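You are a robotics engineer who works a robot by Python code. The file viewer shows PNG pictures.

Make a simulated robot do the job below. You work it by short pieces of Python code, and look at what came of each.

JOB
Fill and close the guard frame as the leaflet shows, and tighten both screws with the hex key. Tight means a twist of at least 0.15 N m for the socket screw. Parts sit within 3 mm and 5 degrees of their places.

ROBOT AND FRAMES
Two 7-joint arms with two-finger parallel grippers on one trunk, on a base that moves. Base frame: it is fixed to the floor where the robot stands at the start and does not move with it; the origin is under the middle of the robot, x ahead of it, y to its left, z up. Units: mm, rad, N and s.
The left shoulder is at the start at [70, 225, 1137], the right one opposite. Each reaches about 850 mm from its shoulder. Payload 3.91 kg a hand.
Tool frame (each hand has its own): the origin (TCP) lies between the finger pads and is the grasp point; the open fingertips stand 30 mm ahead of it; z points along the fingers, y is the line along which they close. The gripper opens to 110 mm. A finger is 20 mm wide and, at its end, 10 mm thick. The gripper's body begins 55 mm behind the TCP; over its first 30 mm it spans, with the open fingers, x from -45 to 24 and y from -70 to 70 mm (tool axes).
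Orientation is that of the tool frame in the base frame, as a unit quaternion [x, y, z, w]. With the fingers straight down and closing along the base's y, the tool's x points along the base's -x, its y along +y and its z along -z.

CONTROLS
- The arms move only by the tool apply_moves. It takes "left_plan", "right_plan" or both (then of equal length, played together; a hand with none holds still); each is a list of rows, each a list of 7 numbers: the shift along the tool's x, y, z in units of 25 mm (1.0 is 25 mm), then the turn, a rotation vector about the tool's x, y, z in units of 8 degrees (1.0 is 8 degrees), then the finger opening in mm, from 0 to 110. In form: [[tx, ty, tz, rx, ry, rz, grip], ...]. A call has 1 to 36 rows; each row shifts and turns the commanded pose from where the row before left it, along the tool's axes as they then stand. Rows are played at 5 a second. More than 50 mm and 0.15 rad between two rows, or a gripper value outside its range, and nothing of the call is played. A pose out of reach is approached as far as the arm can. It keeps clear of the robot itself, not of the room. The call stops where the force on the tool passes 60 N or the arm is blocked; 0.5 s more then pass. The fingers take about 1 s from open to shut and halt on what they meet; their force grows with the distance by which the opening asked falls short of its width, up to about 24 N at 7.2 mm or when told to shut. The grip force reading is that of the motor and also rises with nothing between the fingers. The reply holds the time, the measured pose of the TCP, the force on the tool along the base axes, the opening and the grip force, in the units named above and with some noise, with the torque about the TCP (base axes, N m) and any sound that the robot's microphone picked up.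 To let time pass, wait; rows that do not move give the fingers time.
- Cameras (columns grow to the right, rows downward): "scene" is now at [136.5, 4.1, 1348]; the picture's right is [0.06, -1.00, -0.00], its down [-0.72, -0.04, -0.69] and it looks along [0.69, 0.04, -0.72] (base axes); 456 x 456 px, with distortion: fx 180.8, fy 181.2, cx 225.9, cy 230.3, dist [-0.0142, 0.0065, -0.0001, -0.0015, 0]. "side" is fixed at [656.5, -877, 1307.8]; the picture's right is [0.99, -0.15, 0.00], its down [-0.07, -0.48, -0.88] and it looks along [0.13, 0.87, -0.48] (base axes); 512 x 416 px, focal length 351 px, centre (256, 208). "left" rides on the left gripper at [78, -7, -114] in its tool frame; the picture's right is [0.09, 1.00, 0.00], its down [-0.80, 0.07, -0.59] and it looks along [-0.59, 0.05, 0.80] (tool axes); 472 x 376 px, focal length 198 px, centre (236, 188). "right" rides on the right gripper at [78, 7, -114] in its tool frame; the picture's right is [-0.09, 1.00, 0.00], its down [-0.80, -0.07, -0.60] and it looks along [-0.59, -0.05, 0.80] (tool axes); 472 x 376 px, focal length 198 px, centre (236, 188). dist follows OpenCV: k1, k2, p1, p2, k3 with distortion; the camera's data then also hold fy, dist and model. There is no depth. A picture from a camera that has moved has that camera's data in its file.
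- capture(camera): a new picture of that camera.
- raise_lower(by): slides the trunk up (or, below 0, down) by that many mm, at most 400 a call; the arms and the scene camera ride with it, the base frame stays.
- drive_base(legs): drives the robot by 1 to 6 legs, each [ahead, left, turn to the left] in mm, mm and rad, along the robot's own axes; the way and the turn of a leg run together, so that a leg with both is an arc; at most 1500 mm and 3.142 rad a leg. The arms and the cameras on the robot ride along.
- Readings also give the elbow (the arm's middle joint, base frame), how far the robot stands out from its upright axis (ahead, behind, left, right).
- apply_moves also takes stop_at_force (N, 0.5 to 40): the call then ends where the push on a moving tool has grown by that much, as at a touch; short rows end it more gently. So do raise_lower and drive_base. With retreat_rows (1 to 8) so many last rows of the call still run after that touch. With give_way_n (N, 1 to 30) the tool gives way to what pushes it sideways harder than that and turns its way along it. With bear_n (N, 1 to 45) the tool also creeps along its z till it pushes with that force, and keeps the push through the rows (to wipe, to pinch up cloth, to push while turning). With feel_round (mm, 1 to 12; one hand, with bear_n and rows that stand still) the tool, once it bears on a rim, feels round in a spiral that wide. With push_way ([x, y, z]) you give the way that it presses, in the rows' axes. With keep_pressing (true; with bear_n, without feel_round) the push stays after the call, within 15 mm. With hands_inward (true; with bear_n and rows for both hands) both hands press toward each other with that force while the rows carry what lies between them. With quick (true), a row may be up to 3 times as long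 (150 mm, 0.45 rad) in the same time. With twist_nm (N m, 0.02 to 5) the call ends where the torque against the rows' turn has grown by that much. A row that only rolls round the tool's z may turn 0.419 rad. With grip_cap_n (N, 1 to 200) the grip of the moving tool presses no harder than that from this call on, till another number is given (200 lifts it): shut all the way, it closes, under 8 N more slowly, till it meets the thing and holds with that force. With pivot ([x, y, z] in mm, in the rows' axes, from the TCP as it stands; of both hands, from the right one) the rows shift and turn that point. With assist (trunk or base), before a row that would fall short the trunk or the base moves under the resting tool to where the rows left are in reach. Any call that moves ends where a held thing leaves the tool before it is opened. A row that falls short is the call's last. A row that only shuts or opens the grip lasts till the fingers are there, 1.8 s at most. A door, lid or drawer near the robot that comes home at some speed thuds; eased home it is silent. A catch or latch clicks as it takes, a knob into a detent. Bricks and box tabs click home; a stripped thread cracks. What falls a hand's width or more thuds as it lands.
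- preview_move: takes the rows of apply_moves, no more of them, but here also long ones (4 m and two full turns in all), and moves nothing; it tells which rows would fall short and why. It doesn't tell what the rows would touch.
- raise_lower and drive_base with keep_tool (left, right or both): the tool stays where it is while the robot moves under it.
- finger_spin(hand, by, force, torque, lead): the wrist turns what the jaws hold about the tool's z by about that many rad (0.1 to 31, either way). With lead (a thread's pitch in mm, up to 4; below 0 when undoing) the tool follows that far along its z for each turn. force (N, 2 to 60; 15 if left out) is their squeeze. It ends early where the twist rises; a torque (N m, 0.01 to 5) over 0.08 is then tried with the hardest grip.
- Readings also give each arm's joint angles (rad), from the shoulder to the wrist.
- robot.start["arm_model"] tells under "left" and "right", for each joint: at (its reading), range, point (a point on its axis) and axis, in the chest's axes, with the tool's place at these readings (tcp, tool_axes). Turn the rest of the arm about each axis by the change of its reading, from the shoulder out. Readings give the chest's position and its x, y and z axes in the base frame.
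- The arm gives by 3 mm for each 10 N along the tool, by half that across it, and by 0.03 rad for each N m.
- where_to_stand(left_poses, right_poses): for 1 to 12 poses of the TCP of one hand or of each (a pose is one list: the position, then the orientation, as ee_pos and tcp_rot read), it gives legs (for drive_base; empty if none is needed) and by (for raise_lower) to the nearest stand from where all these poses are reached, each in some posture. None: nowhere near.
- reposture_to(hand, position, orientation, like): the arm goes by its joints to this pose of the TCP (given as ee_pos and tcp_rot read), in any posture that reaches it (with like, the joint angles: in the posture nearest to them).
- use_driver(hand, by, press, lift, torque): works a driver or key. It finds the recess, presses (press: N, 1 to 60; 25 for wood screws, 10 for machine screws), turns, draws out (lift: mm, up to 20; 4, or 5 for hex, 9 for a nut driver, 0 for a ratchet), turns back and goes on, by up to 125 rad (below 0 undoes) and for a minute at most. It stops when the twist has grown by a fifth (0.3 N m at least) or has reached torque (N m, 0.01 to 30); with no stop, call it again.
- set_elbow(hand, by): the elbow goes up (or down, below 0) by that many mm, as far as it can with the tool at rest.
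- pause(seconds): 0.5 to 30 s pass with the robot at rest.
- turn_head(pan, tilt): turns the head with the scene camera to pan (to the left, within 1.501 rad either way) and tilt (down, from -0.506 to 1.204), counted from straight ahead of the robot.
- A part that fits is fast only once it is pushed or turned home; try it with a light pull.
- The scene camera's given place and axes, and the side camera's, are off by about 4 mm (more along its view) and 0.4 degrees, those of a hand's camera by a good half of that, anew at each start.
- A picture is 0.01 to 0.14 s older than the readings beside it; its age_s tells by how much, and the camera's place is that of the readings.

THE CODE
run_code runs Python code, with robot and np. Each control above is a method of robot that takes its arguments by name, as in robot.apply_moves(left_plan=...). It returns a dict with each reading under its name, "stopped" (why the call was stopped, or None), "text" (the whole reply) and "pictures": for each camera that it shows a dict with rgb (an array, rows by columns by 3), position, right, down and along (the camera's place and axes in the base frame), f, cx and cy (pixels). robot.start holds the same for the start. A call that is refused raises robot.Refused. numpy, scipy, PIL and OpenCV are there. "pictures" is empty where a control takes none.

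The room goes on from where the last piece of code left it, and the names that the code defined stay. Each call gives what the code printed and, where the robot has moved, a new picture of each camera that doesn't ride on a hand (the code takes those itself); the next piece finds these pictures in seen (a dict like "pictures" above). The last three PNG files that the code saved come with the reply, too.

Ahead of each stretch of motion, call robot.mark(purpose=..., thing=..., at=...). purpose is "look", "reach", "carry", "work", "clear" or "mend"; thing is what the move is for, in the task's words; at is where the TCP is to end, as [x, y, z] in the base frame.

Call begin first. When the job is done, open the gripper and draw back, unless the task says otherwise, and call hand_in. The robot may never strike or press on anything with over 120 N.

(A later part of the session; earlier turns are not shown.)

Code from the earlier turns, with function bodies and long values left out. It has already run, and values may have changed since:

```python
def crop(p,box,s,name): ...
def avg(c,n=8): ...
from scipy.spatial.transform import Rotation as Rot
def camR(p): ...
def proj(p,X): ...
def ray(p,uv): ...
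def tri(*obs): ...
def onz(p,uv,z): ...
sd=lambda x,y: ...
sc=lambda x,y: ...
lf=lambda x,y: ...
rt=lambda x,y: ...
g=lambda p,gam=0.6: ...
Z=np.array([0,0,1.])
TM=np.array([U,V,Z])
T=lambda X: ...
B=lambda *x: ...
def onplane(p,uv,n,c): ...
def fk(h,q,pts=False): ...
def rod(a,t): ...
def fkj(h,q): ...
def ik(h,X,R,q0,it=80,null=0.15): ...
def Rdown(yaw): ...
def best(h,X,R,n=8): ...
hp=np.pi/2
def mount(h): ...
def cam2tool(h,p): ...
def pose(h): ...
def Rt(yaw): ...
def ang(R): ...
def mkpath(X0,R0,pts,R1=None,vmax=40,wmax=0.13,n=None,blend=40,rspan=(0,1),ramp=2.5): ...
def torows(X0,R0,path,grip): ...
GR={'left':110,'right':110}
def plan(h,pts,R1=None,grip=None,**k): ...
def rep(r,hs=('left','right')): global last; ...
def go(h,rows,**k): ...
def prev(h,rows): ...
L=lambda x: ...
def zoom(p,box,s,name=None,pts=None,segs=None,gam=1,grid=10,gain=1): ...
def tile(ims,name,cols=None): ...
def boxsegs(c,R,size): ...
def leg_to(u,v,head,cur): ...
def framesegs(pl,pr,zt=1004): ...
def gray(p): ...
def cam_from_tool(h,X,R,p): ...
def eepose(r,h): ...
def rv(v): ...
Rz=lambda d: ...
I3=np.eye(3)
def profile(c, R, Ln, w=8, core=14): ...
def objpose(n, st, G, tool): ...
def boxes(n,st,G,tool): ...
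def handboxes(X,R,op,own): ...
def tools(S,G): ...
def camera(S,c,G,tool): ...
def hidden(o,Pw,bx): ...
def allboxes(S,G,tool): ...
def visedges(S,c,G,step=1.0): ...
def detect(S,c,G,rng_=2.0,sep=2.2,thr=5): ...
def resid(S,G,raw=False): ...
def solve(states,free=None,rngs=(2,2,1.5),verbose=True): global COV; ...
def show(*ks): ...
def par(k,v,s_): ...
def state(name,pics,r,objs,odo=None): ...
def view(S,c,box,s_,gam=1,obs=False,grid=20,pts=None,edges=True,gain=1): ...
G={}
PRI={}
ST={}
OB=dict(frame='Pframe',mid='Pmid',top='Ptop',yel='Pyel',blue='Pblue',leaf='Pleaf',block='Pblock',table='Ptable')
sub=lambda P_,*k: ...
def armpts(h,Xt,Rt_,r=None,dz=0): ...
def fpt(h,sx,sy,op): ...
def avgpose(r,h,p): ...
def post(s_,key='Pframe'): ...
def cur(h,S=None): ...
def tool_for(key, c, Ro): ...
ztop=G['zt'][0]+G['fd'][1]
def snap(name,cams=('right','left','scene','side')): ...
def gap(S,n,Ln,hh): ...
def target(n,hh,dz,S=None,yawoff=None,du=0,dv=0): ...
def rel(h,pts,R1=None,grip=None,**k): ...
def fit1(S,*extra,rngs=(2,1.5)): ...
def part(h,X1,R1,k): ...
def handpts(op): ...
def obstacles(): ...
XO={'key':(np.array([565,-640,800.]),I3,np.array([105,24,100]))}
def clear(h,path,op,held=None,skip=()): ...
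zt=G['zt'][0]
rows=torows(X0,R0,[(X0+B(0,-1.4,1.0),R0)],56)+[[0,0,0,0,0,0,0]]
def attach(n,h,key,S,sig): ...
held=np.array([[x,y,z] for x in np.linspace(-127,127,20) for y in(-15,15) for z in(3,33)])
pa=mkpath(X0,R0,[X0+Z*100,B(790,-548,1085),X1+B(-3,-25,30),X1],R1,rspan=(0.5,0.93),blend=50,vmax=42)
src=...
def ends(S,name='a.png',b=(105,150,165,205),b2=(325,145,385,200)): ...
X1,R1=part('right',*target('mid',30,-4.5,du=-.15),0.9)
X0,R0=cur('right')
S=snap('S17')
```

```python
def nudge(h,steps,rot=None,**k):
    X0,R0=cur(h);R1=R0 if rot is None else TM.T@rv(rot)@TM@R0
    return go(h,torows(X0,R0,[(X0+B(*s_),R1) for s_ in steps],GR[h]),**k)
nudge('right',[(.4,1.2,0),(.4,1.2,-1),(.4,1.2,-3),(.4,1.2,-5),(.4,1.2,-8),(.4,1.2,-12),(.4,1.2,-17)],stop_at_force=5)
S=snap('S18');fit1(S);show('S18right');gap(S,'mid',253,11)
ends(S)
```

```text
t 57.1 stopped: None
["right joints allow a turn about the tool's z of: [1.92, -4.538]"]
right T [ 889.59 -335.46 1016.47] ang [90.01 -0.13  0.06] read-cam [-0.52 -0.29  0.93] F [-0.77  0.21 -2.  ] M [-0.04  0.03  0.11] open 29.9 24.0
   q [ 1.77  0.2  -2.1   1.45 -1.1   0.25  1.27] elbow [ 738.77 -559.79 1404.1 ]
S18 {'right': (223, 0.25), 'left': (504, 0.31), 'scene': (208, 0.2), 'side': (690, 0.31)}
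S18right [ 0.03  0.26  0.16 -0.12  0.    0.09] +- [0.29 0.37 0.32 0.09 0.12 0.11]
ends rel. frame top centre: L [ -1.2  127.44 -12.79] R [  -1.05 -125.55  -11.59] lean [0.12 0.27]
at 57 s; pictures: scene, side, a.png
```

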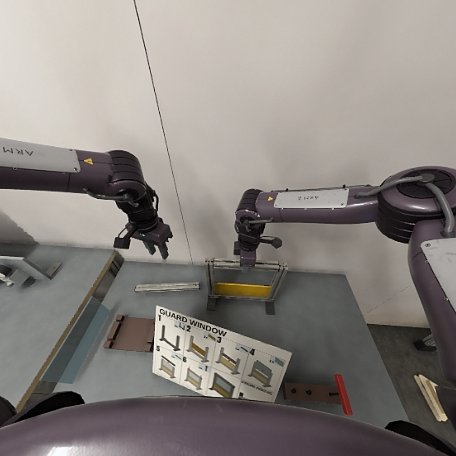

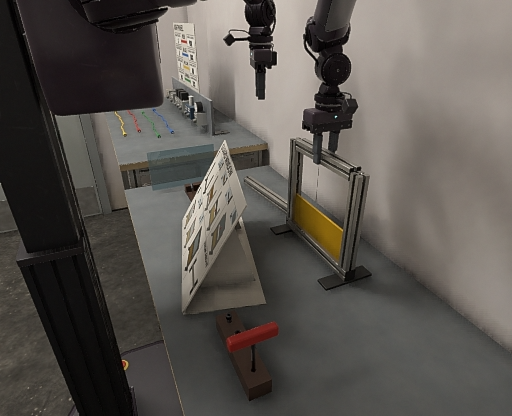

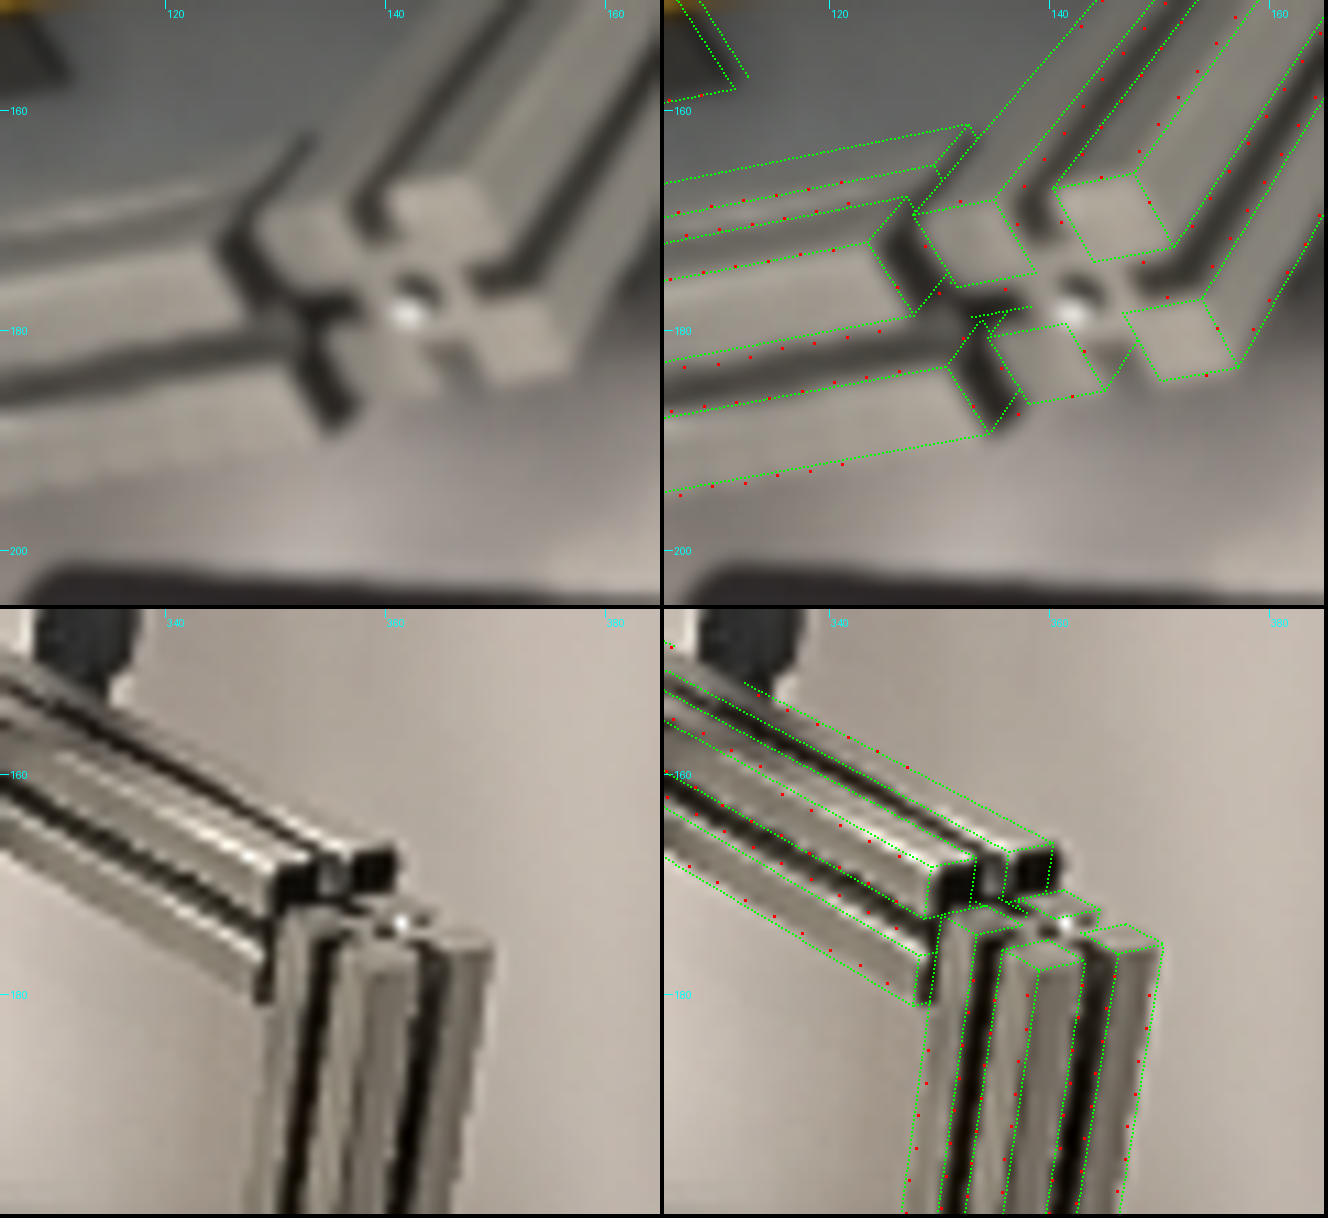

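```python
nudge('right',[(.4,0,-d) for d in [4,10]+list(np.linspace(20,135,13))],stop_at_force=9)
S=snap('S19');fit1(S);show('S19right');gap(S,'mid',239,30)
tile([view(S,'left',(0,80,240,220),5,gain=1.4),view(S,'side',(240,130,400,300),4)],'a.png',1)
```

```text
t 62.9 stopped: None
["right joints allow a turn about the tool's z of: [2.269, -4.363]"]
right T [ 891.36 -335.16  880.94] ang [89.98 -0.14  0.04] read-cam [-0.57 -1.48 -1.24] F [ 1.08 -0.61 -2.  ] M [0.   0.01 0.08] open 29.9 24.0
   q [ 1.49  0.08 -2.22  1.18 -0.93  0.15  1.18] elbow [ 742.95 -526.4  1315.3 ]
S19 {'right': (214, 0.33), 'left': (331, 0.3), 'scene': (212, 0.21), 'side': (619, 0.32)}
S19right [-0.21  0.15 -0.14 -0.01 -0.    0.02] +- [0.33 0.52 0.43 0.12 0.12 0.11]
ends rel. frame top centre: L [   0.44  120.08 -158.86] R [   0.24 -118.92 -158.35] lean [0.15 0.12]
at 63 s; pictures: scene, side, a.png
```

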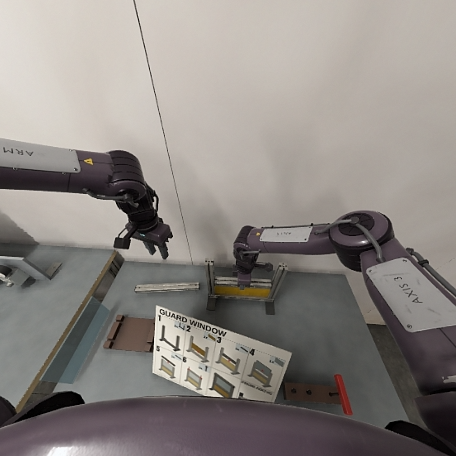

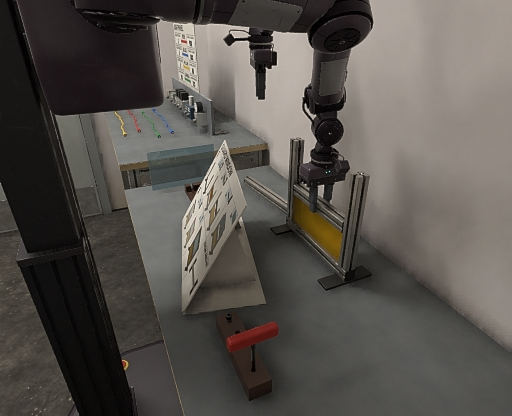

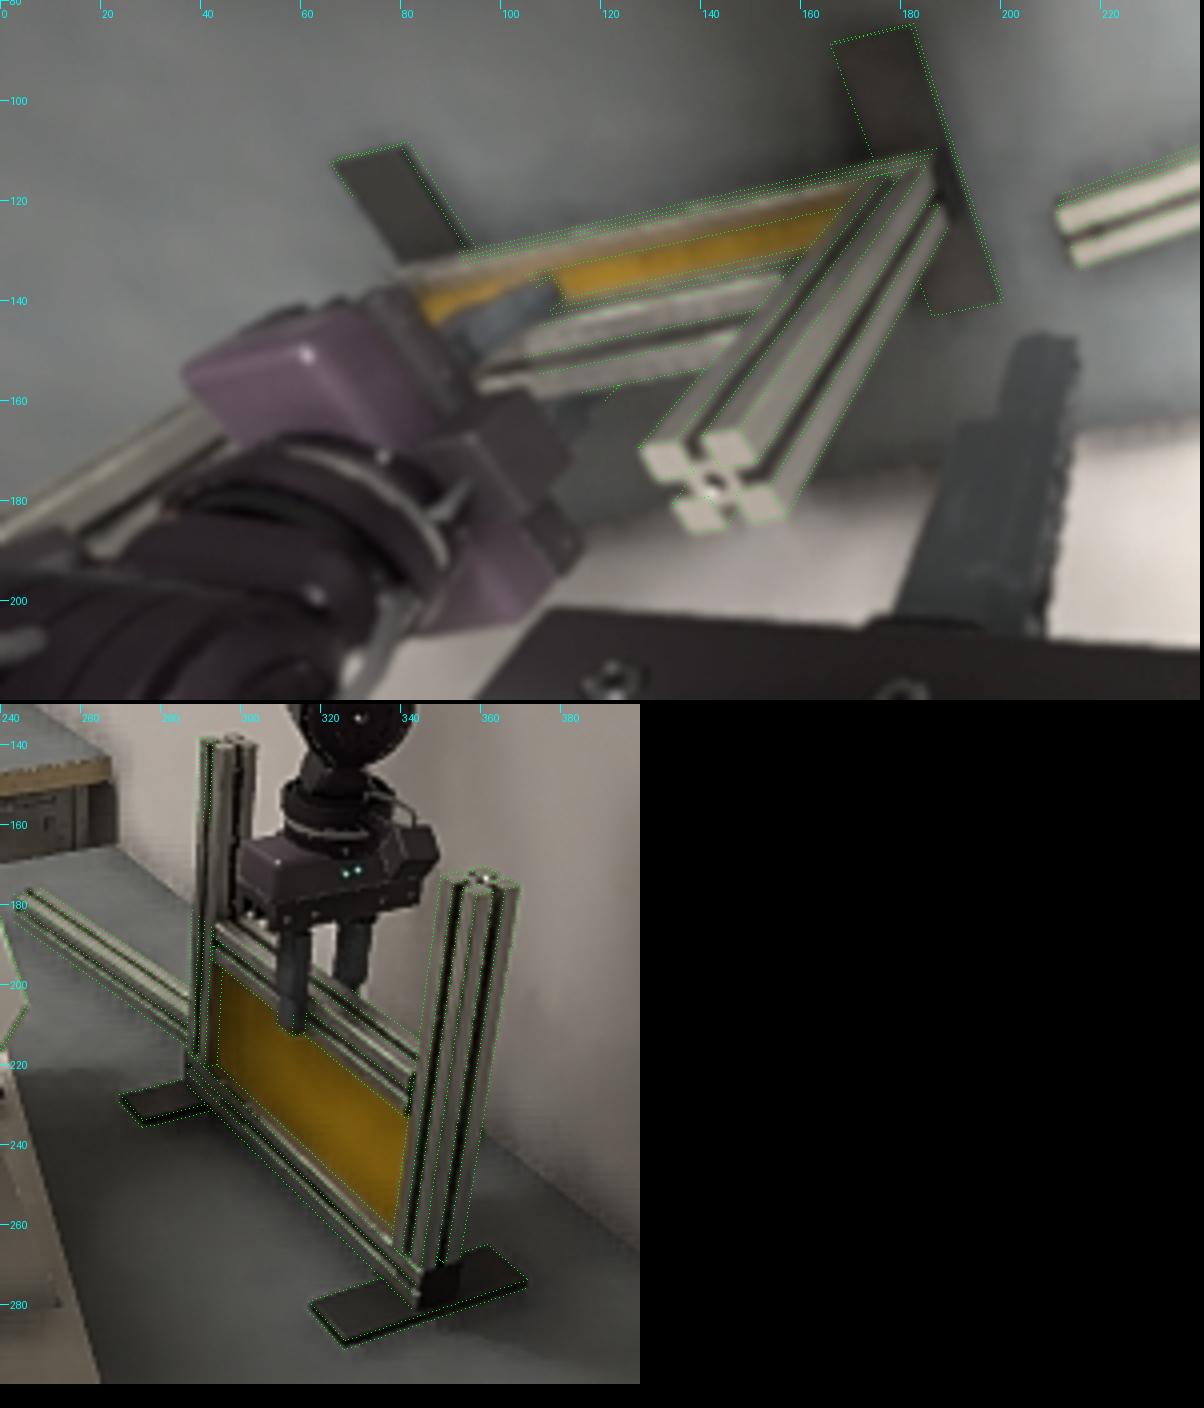

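```python
nudge('right',[(0,0,-d) for d in [2,4,6,8,10,12,14,16,18]],stop_at_force=8)
S=snap('S20');fit1(S);show('S20right');gap(S,'mid',239,30)
```

```text
t 65.3 stopped: stopped in row 9 (right hand): the force on the tool changed by as much as was asked; the commanded pose now lies on the row's line, as far along as the tool got
["right joints allow a turn about the tool's z of: [4.363, -4.363]", "stopped in row 9 (right hand): the force on the tool changed by as much as was asked; the commanded pose now lies on the row's line, as far along as the tool got"]
right T [ 891.38 -335.35  869.62] ang [89.99 -0.18  0.32] read-cam [-1.52  0.62 -0.12] F [-1.96 -0.71 -0.8 ] M [-0.   -0.04 -0.01] open 29.9 23.7
   q [ 1.46  0.08 -2.22  1.15 -0.91  0.15  1.17] elbow [ 748.2  -524.63 1307.  ]
S20 {'right': (216, 0.3), 'left': (332, 0.31), 'scene': (212, 0.21), 'side': (625, 0.31)}
S20right [-0.13 -0.22 -0.39 -0.04  0.   -0.02] +- [0.33 0.5  0.41 0.11 0.12 0.11]
ends rel. frame top centre: L [   0.16  120.7  -169.41] R [  -0.18 -118.3  -169.83] lean [ 0.12 -0.1 ]
at 65 s; pictures: scene, side
```

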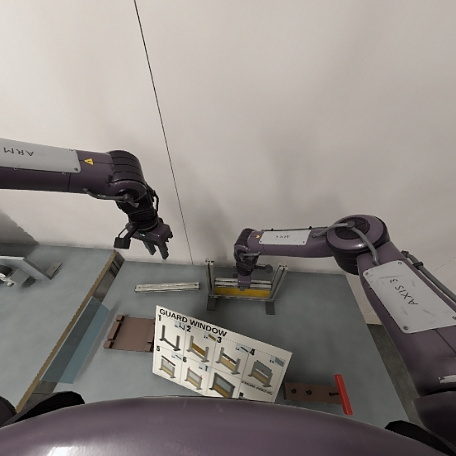

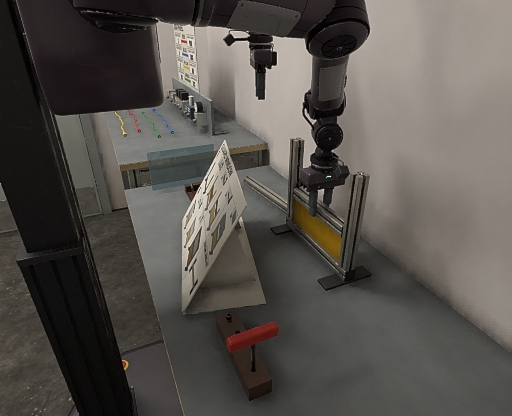

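```python
bl=G['Pblue'];RB=Rt(np.radians(bl[2]));btop=zt+G['bd'][1]
XO['yel']=(np.array([890,-338,800.]),I3,np.array([30,253,134]))
XR,RR=cur('right');XL,RL=cur('left')
paR=mkpath(XR,RR,[XR+Z*90,B(800,-370,1050),B(768,-478,1082)],Rt(hp),blend=60,n=13)
paL=mkpath(XL,RL,[B(bl[0]-35,bl[1]+.6,btop+176)],RB,n=13)
clear('right',paR,50);clear('left',paL+mkpath(*paL[-1],[B(bl[0],bl[1],btop+60),B(bl[0],bl[1],btop-20)]),36)
rr=torows(XR,RR,paR,[50]*6+[30]*7);ll=torows(XL,RL,paL,36)
print(robot.preview_move(left_plan=ll,right_plan=rr)['text'])
pb=mkpath(*paL[-1],[B(bl[0],bl[1],btop+60),B(bl[0],bl[1],btop-20)])
pc=mkpath(*pb[-1],[B(bl[0],bl[1],btop+60),B(800,50,1160),B(886,-300,1175),B(890,-338,1150)],Rt(-hp),rspan=(.12,.75))
pd=mkpath(*pc[-1],[B(890,-338,990)])
prev('left',torows(XL,RL,(paL[1::2]+pb+pc[::2]+pd),36))
```

```text
hand {'postL': (67, 0), 'postR': (17, 0), 'leaf': (111, 8), 'wall': (89, 0), 'yel': (10, 0)} arm {'postL': 118, 'wall': 116} q [ 1.94  0.86 -2.01  2.15 -1.31  0.11  1.26] 0.16
hand {'leaf': (110, 3), 'table2': (31, 20)} arm {} q [ 0.85  1.53 -1.68  1.53 -0.73  0.    1.55] 0.0
left hand would fall short: row 7, 8, 9, 10, 11, 12, 13 (row 7: joint 3, 5 at its end (1 is at the shoulder); short by 28.0 mm and 0.017 rad; another posture of the arm reaches the last pose; with assist the robot looks for a place from which the rows are in reach)
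left hand would fall short: row 4, 5, 6, 7, 8, 9, 10, 11, 19, 24, 25, 26, 27, 28, 29, 30, 31, 32, 33 (row 4: joint 3, 5 at its end (1 is at the shoulder); short by 61.0 mm and 0.035 rad; the last pose is in reach with the trunk moved by -250.0 mm; with assist the robot looks for a place from which the rows are in reach)
at 65 s; pictures: scene, side
```

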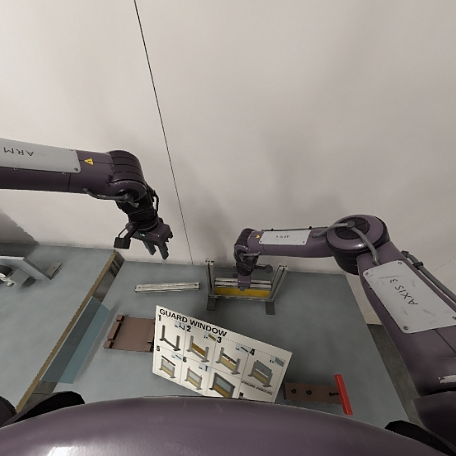

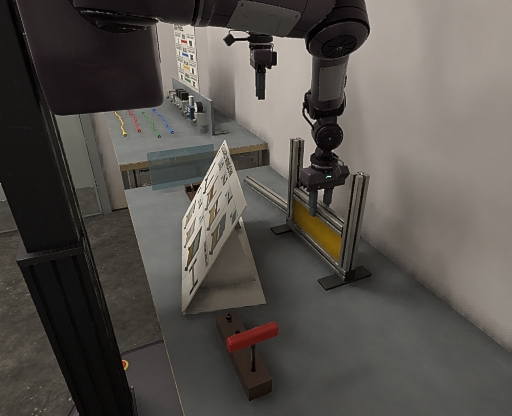

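```python
for pts in [[B(740,120,990),B(bl[0]-10,bl[1],btop+85)],[B(790,200,1000),B(bl[0],bl[1],btop+75)],[B(bl[0],bl[1],btop+75)],[B(800,30,980),B(bl[0]-35,bl[1],btop+110)]]:
    p_=mkpath(XL,RL,pts,RB,blend=80,n=14);pb=mkpath(*p_[-1],[B(bl[0],bl[1],btop+30),B(bl[0],bl[1],btop-20)])
    clear('left',p_+pb,36);prev('left',torows(XL,RL,p_+pb,36))
A=np.array(last['chest axes']).T;C=np.array(last['chest position'])
for z in(850,950,1046):
    print(z,[(o[0],round(o[2],2)) for o in best('left',A.T@(B(650,256,z)-C),A.T@RB,10)[:1]])
```

```text
hand {'leaf': (84, 4), 'table2': (31, 18)} arm {} q [ 1.05  1.53 -1.9   1.53 -0.72  0.01  1.56] 0.14
every row is in reach
hand {'leaf': (118, 3), 'table2': (31, 18)} arm {} q [ 1.06  1.53 -1.91  1.53 -0.72  0.01  1.56] 0.14
every row is in reach
hand {'leaf': (94, 4), 'table2': (31, 18)} arm {} q [ 1.05  1.53 -1.9   1.53 -0.72  0.01  1.56] 0.11
every row is in reach
hand {'leaf': (68, 5), 'table2': (31, 19)} arm {} q [ 1.01  1.53 -1.86  1.53 -0.73  0.01  1.56] 0.15
every row is in reach
850 [(array([ 0.33,  1.55, -1.17,  1.55, -0.72, -0.  ,  1.54]), np.float64(0.74))]
950 [(array([ 0.21,  1.84, -0.97,  1.79, -0.79,  0.1 ,  1.65]), np.float64(0.68))]
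1046 [(array([ 0.35,  2.06, -0.93,  1.93, -0.92,  0.25,  1.69]), np.float64(0.51))]
at 65 s; pictures: scene, side
```

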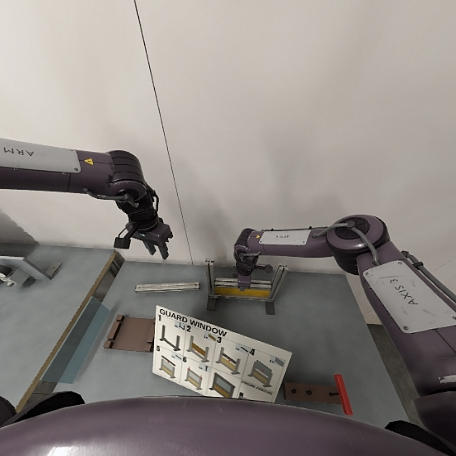

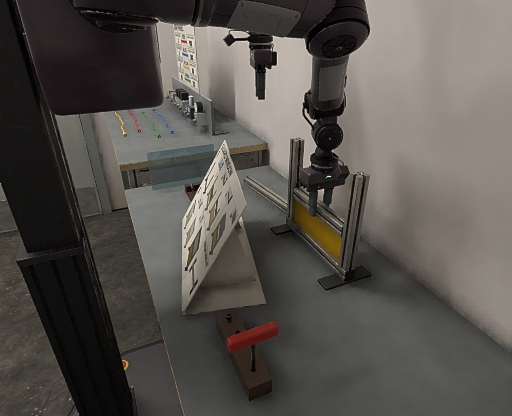

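```python
paL=mkpath(XL,RL,[B(750,130,1000),B(bl[0]-28,bl[1]+.5,btop+88)],RB,blend=100,n=13)
ll=torows(XL,RL,paL,36);clear('left',paL,36)
t=robot.preview_move(left_plan=ll,right_plan=rr)['text'];print(t);assert 'every row' in t
robot.mark(purpose='clear',thing='middle bar',at=L(paR[-1][0]))
r=go('right',[[0,0,0,0,0,0,50]]);assert r['right_opening']>42
robot.mark(purpose='reach',thing='clear panel',at=L(B(bl[0],bl[1],btop-20)))
r=robot.apply_moves(left_plan=ll,right_plan=rr);GR['right']=30;rep(r)
par('PmidF',[890,-338,851.5,0,0,90],[.7,1,2,.5,.3,.2]);OB['mid']='PmidF'
S=snap('S21');fit1(S,'PmidF');show('PmidF','S21left','S21right');gap(S,'mid',239,30)
tile([view(S,'right',(0,0,472,240),2.5),view(S,'left',(0,0,472,240),2.5)],'a.png',1)
```

```text
hand {'leaf': (92, 3), 'table2': (117, 12)} arm {} q [ 1.43  1.86 -1.91  1.8  -1.1  -0.07  1.47] 0.14
every row is in reach
t 66.3 stopped: None
["right joints allow a turn about the tool's z of: [4.363, -4.363]"]
right T [ 891.7  -336.69  869.6 ] ang [90.01 -0.09  0.3 ] read-cam [-0.67 -0.23 -2.  ] F [0.52 0.38 0.  ] M [ 0.04 -0.02 -0.03] open 49.8 0.0
   q [ 1.45  0.08 -2.22  1.14 -0.91  0.15  1.16] elbow [ 745.11 -523.05 1303.  ]
t 69.4 stopped: None
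["left joints allow a turn about the tool's z of: [4.538, -1.571]", "right joints allow a turn about the tool's z of: [1.745, -4.363]"]
left T [628.13 255.64 960.13] ang [-1.23  0.11 -0.22] read-cam [-0.41 -0.87 -0.23] F [0.49 0.28 0.8 ] M [-0.04  0.02 -0.02] open 36.2 0.1
   q [ 1.71  1.92 -2.08  1.79 -1.2  -0.13  1.41] elbow [ 362.75  222.5  1328.9 ]
right T [ 766.75 -477.54 1082.06] ang [90.02  0.23 -0.2 ] read-cam [ 0.05 -0.44 -0.16] F [ 0.89 -0.14  0.7 ] M [-0.    0.02 -0.04] open 29.7 0.1
   q [ 2.01  0.83 -2.1   2.17 -1.25  0.13  1.29] elbow [ 644.45 -729.07 1431.3 ]
S21 {'right': (440, 0.46), 'left': (94, 0.48), 'scene': (213, 0.17), 'side': (669, 0.3)}
PmidF [ 889.95 -338.    850.82   -0.14    0.17   90.06] +- [0.45 1.   0.71 0.48 0.24 0.17]
S21left [ 0.52  0.05 -0.41  0.07 -0.07  0.17] +- [0.43 0.39 0.46 0.07 0.09 0.07]
S21right [-1.06 -0.41  0.88 -0.01 -0.1  -0.  ] +- [0.21 0.23 0.18 0.06 0.05 0.08]
ends rel. frame top centre: L [  -0.18  119.75 -170.83] R [   0.12 -119.25 -170.11] lean [-0.14  0.17]
at 69 s; pictures: scene, side, a.png
```

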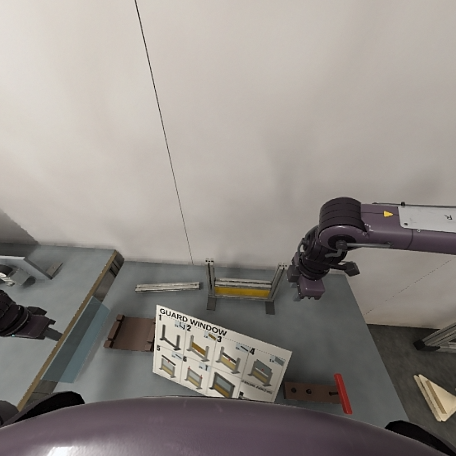

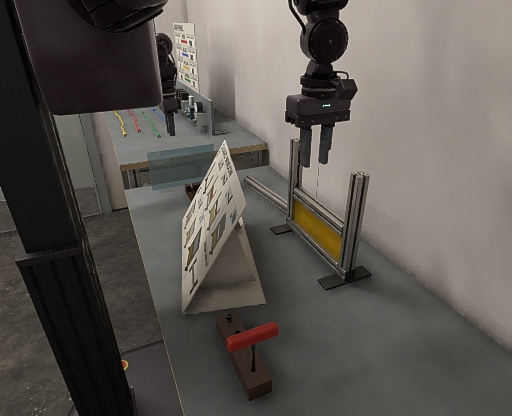

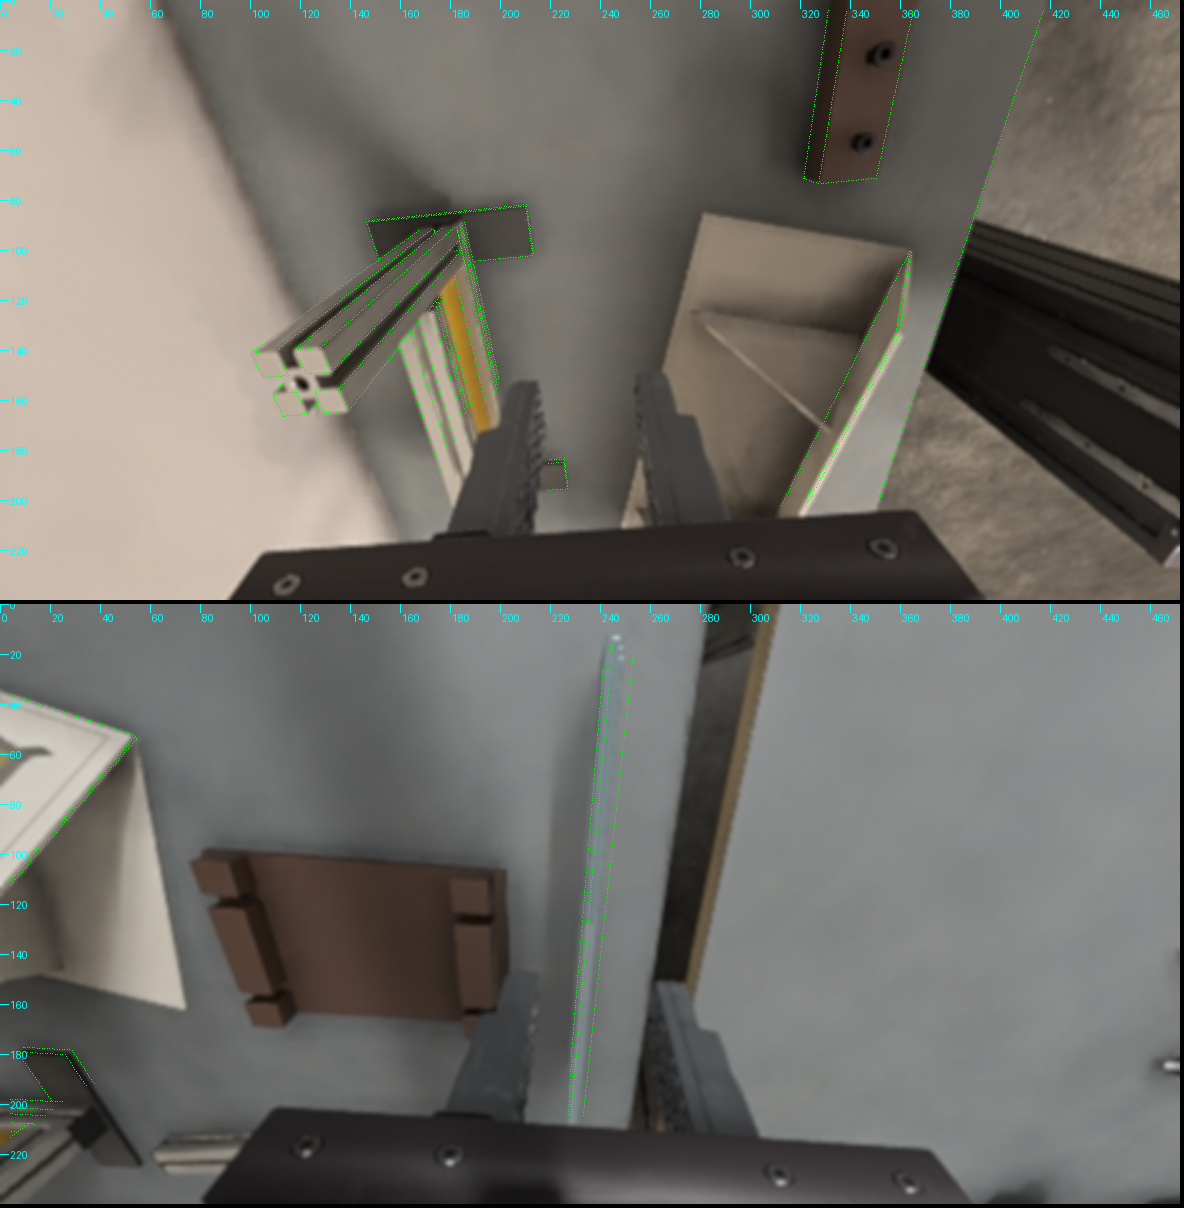

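```python
par('bd',[253,153,6],[2,3,.01])
key=['S00','S01','S02','S04','S05','S06','S07','S09','S13','S14','S16','S18','S21']
solve([ST[k] for k in key],[k for k in G if k[0]!='S' or k[:3] in key],(2,1.5));show(*[k for k in G if k[0]!='S'],'S21left','S21right')
def enh(S,c,box,s_,lo,hi,edges=True,pts=None):
    S2=dict(S);p=dict(S['pics'][c]);p['rgb']=np.clip((p['rgb'].astype(float)-lo)*255/(hi-lo),0,255).astype(np.uint8);S2['pics']={c:p};return view(S2,c,box,s_,edges=edges,pts=pts)
tile([enh(S,'left',(210,0,280,215),5,90,160,False),enh(S,'left',(210,0,280,215),5,90,160)],'a.png')
view(S,'right',(90,70,230,200),8,obs=True).save('b.png')
```

```text
S00 {'scene': (275, 0.13), 'side': (992, 0.21), 'left': (427, 0.18), 'right': (306, 0.23)}
S01 {'right': (611, 0.27)}
S02 {'right': (329, 0.26)}
S04 {'left': (345, 0.25), 'right': (436, 0.2), 'side': (910, 0.23)}
S05 {'right': (686, 0.2), 'left': (299, 0.26), 'scene': (186, 0.14), 'side': (972, 0.22)}
S06 {'right': (465, 0.24), 'left': (559, 0.3), 'scene': (259, 0.18), 'side': (973, 0.23)}
S07 {'right': (287, 0.16), 'left': (667, 0.31), 'scene': (251, 0.17), 'side': (938, 0.25)}
S09 {'right': (287, 0.2), 'left': (661, 0.29), 'scene': (252, 0.18), 'side': (910, 0.26)}
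S13 {'right': (453, 0.26), 'left': (605, 0.32), 'scene': (211, 0.2), 'side': (607, 0.25)}
S14 {'right': (275, 0.24), 'left': (531, 0.31), 'scene': (206, 0.2), 'side': (519, 0.24)}
S16 {'right': (257, 0.36), 'left': (456, 0.3), 'scene': (217, 0.21), 'side': (699, 0.27)}
S18 {'right': (228, 0.27), 'left': (499, 0.3), 'scene': (213, 0.2), 'side': (690, 0.27)}
S21 {'right': (446, 0.33), 'left': (143, 0.74), 'scene': (211, 0.18), 'side': (669, 0.26)}
zt [718.2] +- [0.41]
Pframe [ 889.71 -338.58   90.01] +- [0.2  0.21 0.04]
fd [270.13 288.55   7.   139.84  39.75] +- [0.19 0.34 0.18 0.3  0.27]
Ptop [906.77  14.42  97.33] +- [0.34 0.69 0.08]
topl [300.02] +- [1.]
Pmid [ 793.95 -551.46    1.5 ] +- [0.37 0.26 0.06]
midl [234.74] +- [0.48]
Pyel [ 453.6  -412.22   88.69] +- [0.34 0.81 0.08]
yd [252.86  95.55   6.  ] +- [0.48 0.39 0.01]
PyelH [ 2.94  0.25 24.74 -0.08  0.09  0.16] +- [0.31 0.12 0.4  0.06 0.16 0.07]
Pblue [658.59 254.3   -1.14] +- [0.49 0.47 0.11]
bd [253.38 152.21   6.  ] +- [0.55 0.75 0.01]
Pleaf [ 605.68 -241.49  853.72   30.16    0.02   76.19] +- [0.24 0.27 0.38 0.04 0.03 0.04]
ld [421.71 301.83] +- [0.29 0.33]
Pblock [ 562.33 -582.76   89.98] +- [0.34 0.33 0.08]
kd [180.05  43.87  34.03] +- [0.26 0.16 0.19]
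Ptable [ 431.22 -280.     89.95] +- [0.33 0.   0.05]
mleft [ 0.46 -1.86 -2.32 -0.24 -0.08  0.01] +- [0.23 0.21 0.4  0.05 0.05 0.05]
mright [ 2.66  0.43 -2.17  0.09 -0.14 -0.04] +- [0.23 0.18 0.34 0.05 0.04 0.05]
mscene [-0.98 -2.91 -0.56 -0.28 -0.28  0.37] +- [0.68 0.6  0.57 0.05 0.05 0.04]
mside [-0.03  2.14 -0.81 -0.16  0.2  -0.14] +- [0.66 0.53 0.59 0.03 0.04 0.03]
odo0 [-0.02 -0.33 -0.01] +- [0.37 0.44 0.05]
fing [19.25  9.45 30.26  1.09] +- [0.18 0.24 0.27 0.1 ]
PyelF [ 890.16 -338.3   796.89    0.      0.03   90.01] +- [0.41 1.   1.37 0.1  0.27 0.09]
PmidH [ 2.15  0.46 17.12  0.01  0.29 -0.01] +- [0.48 0.14 0.41 0.1  0.18 0.09]
pin [253.12   5.51  10.85] +- [1.84 0.7  1.6 ]
PmidF [ 890.06 -338.    850.71   -0.12    0.11   90.05] +- [0.47 1.   0.8  0.48 0.25 0.17]
S21left [ 0.37  0.84 -0.31  0.05 -0.06  0.18] +- [0.47 0.44 0.48 0.07 0.09 0.08]
S21right [-0.83 -0.31  0.49 -0.04 -0.03  0.01] +- [0.3  0.32 0.27 0.07 0.06 0.08]
at 69 s; pictures: a.png, b.png
```

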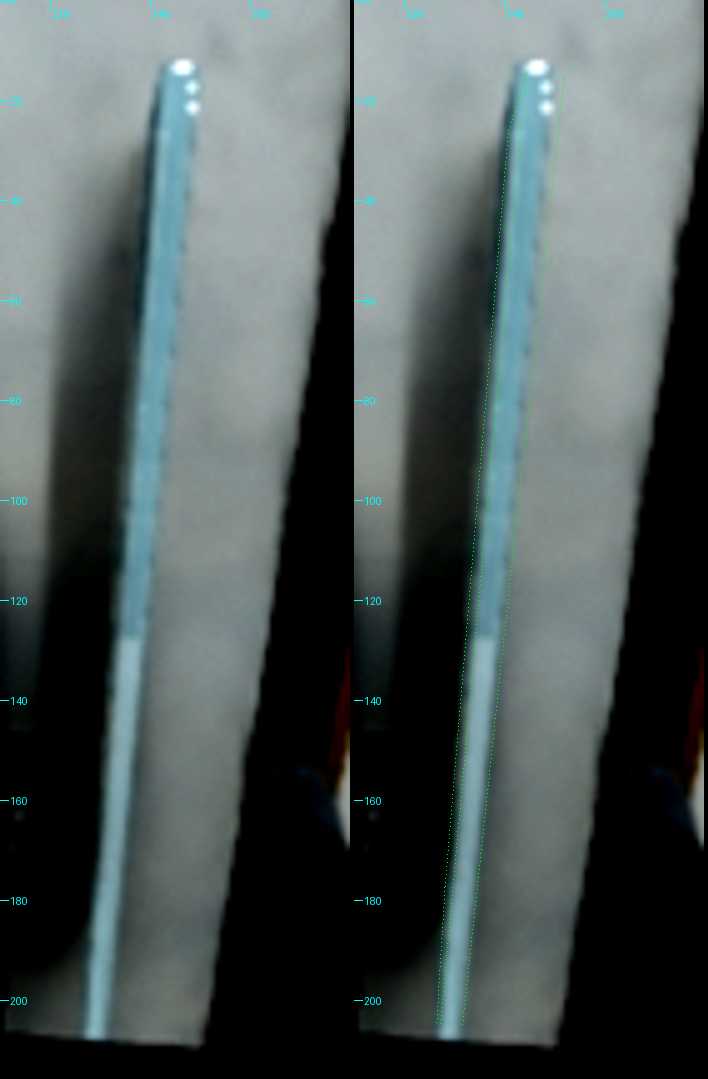

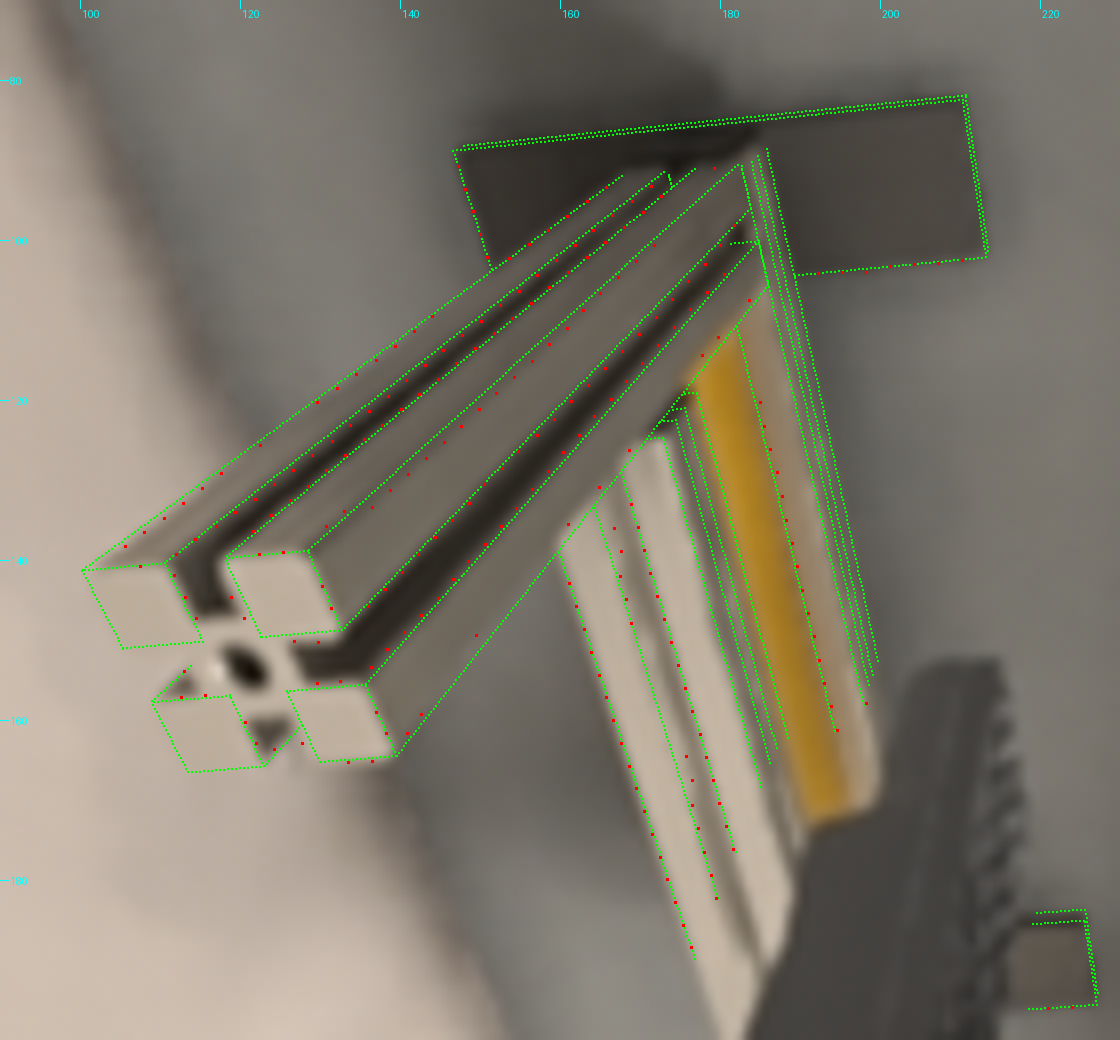

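```python
zt=G['zt'][0];ztop=zt+G['fd'][1];bl=G['Pblue'];btop=zt+G['bd'][1];RB=Rt(np.radians(bl[2]))
go('left',rel('left',[B(bl[0],bl[1]-1,btop+45),B(bl[0],bl[1]-1,btop-20)],RB,36,vmax=25))
S=snap('S22');print(T(cur('left')[0]))
tile([enh(S,'left',(170,0,300,215),4,70,160,False),enh(S,'left',(170,0,300,215),4,70,160)],'a.png')
view(S,'side',(130,90,240,200),8).save('b.png')
```

```text
t 71.6 stopped: None
["left joints allow a turn about the tool's z of: [4.538, -1.396]"]
left T [660.21 254.28 849.89] ang [-1.19 -0.17  0.24] read-cam [ 0.26 -0.29 -0.39] F [-0.05 -0.19 -0.2 ] M [ 0.   -0.02  0.02] open 36.2 0.0
   q [ 1.42  1.52 -2.28  1.54 -0.71  0.01  1.57] elbow [ 471.36  232.12 1334.8 ]
[660.34 254.13 849.69]
at 72 s; pictures: scene, side, a.png, b.png
```

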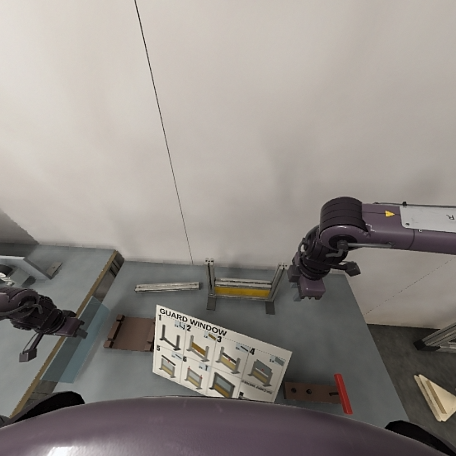

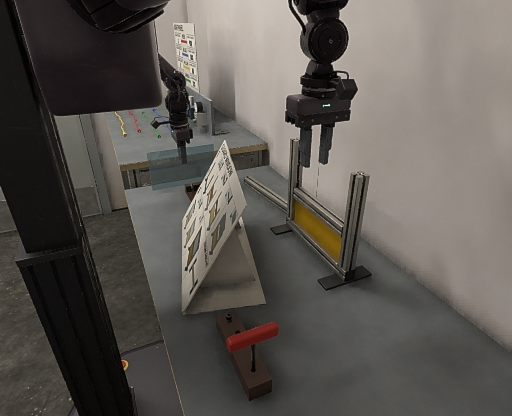

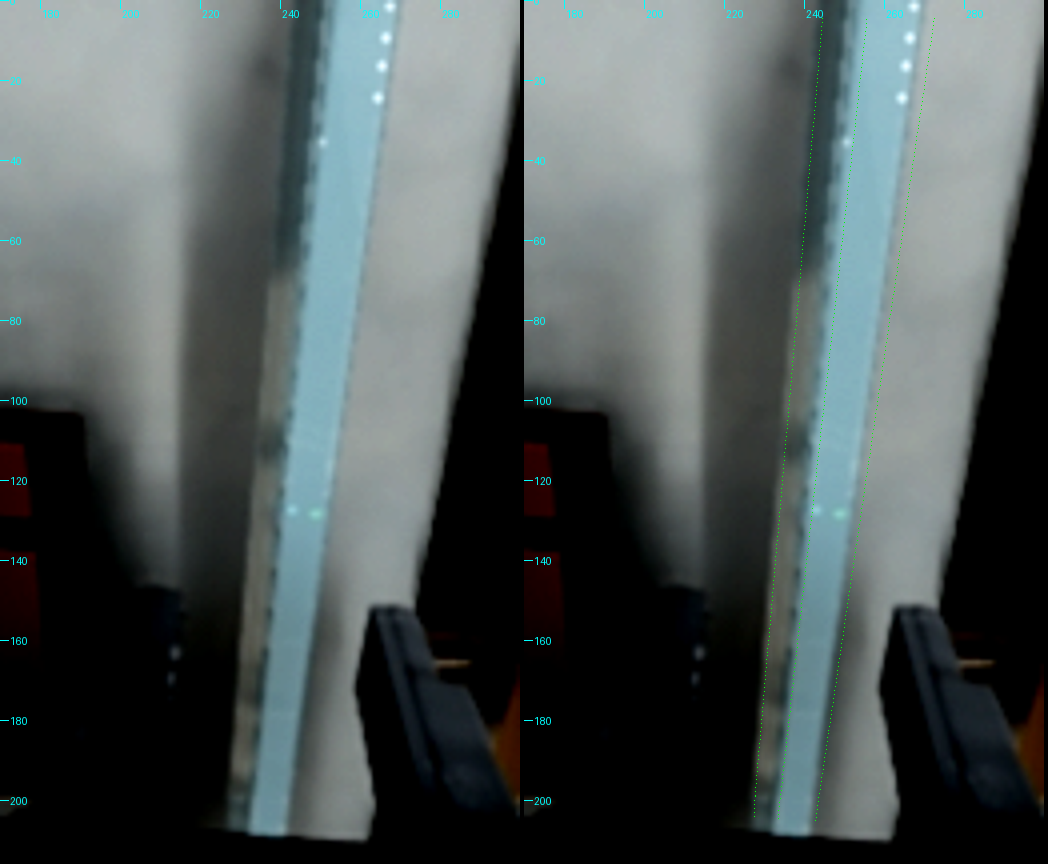

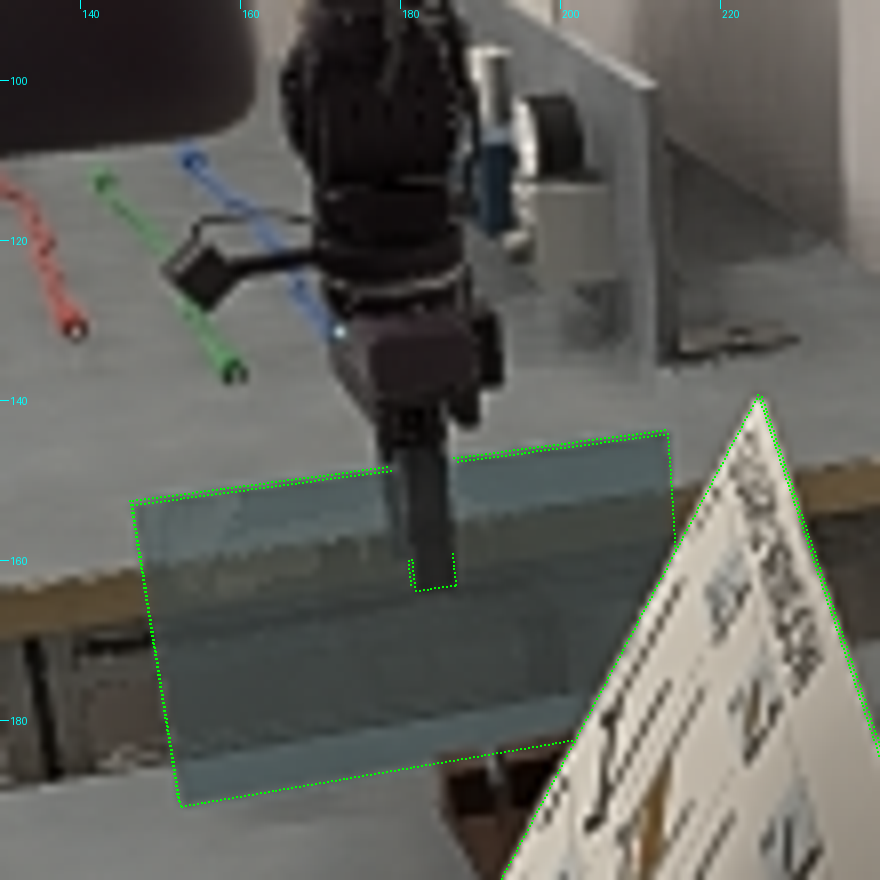

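```python
X0,R0=cur('left')
go('left',torows(X0,R0,[(X0+B(0,-.6,0),R0)],36)+[[0,0,0,0,0,0,0]])
S=snap('S23');X0,R0=cur('left')
attach('blue','left','PblueH',S,[1,.7,1,.4,.3,.4])
held=np.array([[x,0,z] for x in np.linspace(-127,129,20) for z in np.linspace(-20,132,10)])
f=G['Pframe'];X1,R1=tool_for('PblueH',np.array([f[0],f[1],ztop+12+G['bd'][1]/2]),Rz(f[2]));print(T(X1),ang(R1))
pa=mkpath(X0,R0,[X0+Z*70,B(830,140,1080),B(885,-10,1175),X1+B(0,35,22),X1],R1,rspan=(.15,.7),blend=70,vmax=40)
print(len(pa));clear('left',pa,6,held);clear('left',pa[:-3],6,held);prev('left',torows(X0,R0,pa+mkpath(X1,R1,[X1-Z*162]),0))
tile([enh(S,'left',(170,0,300,215),4,70,160,False),enh(S,'left',(170,0,300,215),4,70,160)],'a.png')
```

```text
t 72.7 stopped: None
["left joints allow a turn about the tool's z of: [4.538, -1.396]"]
left T [659.39 254.19 849.  ] ang [-1.1  -0.23  0.09] read-cam [ 0.83 -0.76 -0.9 ] F [-0.78 -0.2  -0.3 ] M [-0.03  0.01  0.03] open 5.9 24.2
   q [ 1.41  1.52 -2.28  1.54 -0.7   0.02  1.58] elbow [ 474.12  226.69 1332.8 ]
PblueH [ 1.07  0.37 54.25  0.1  -0.16  0.1 ]
[ 889.25 -339.81 1149.1 ] [-89.88   0.1    0.16]
24
hand {'postL': (9, 23), 'postR': (9, 23), 'wall': (91, 20), 'table2': (50, 0)} arm {} q [ 2.03 -0.08 -2.05  1.26 -1.22  0.58  1.33] 0.0
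hand {'postL': (30, 20), 'postR': (71, 20), 'wall': (91, 20), 'table2': (50, 0)} arm {} q [ 2.08  0.14 -2.03  1.45 -1.27  0.54  1.27] 0.0
every row is in reach
at 73 s; pictures: scene, side, a.png
```

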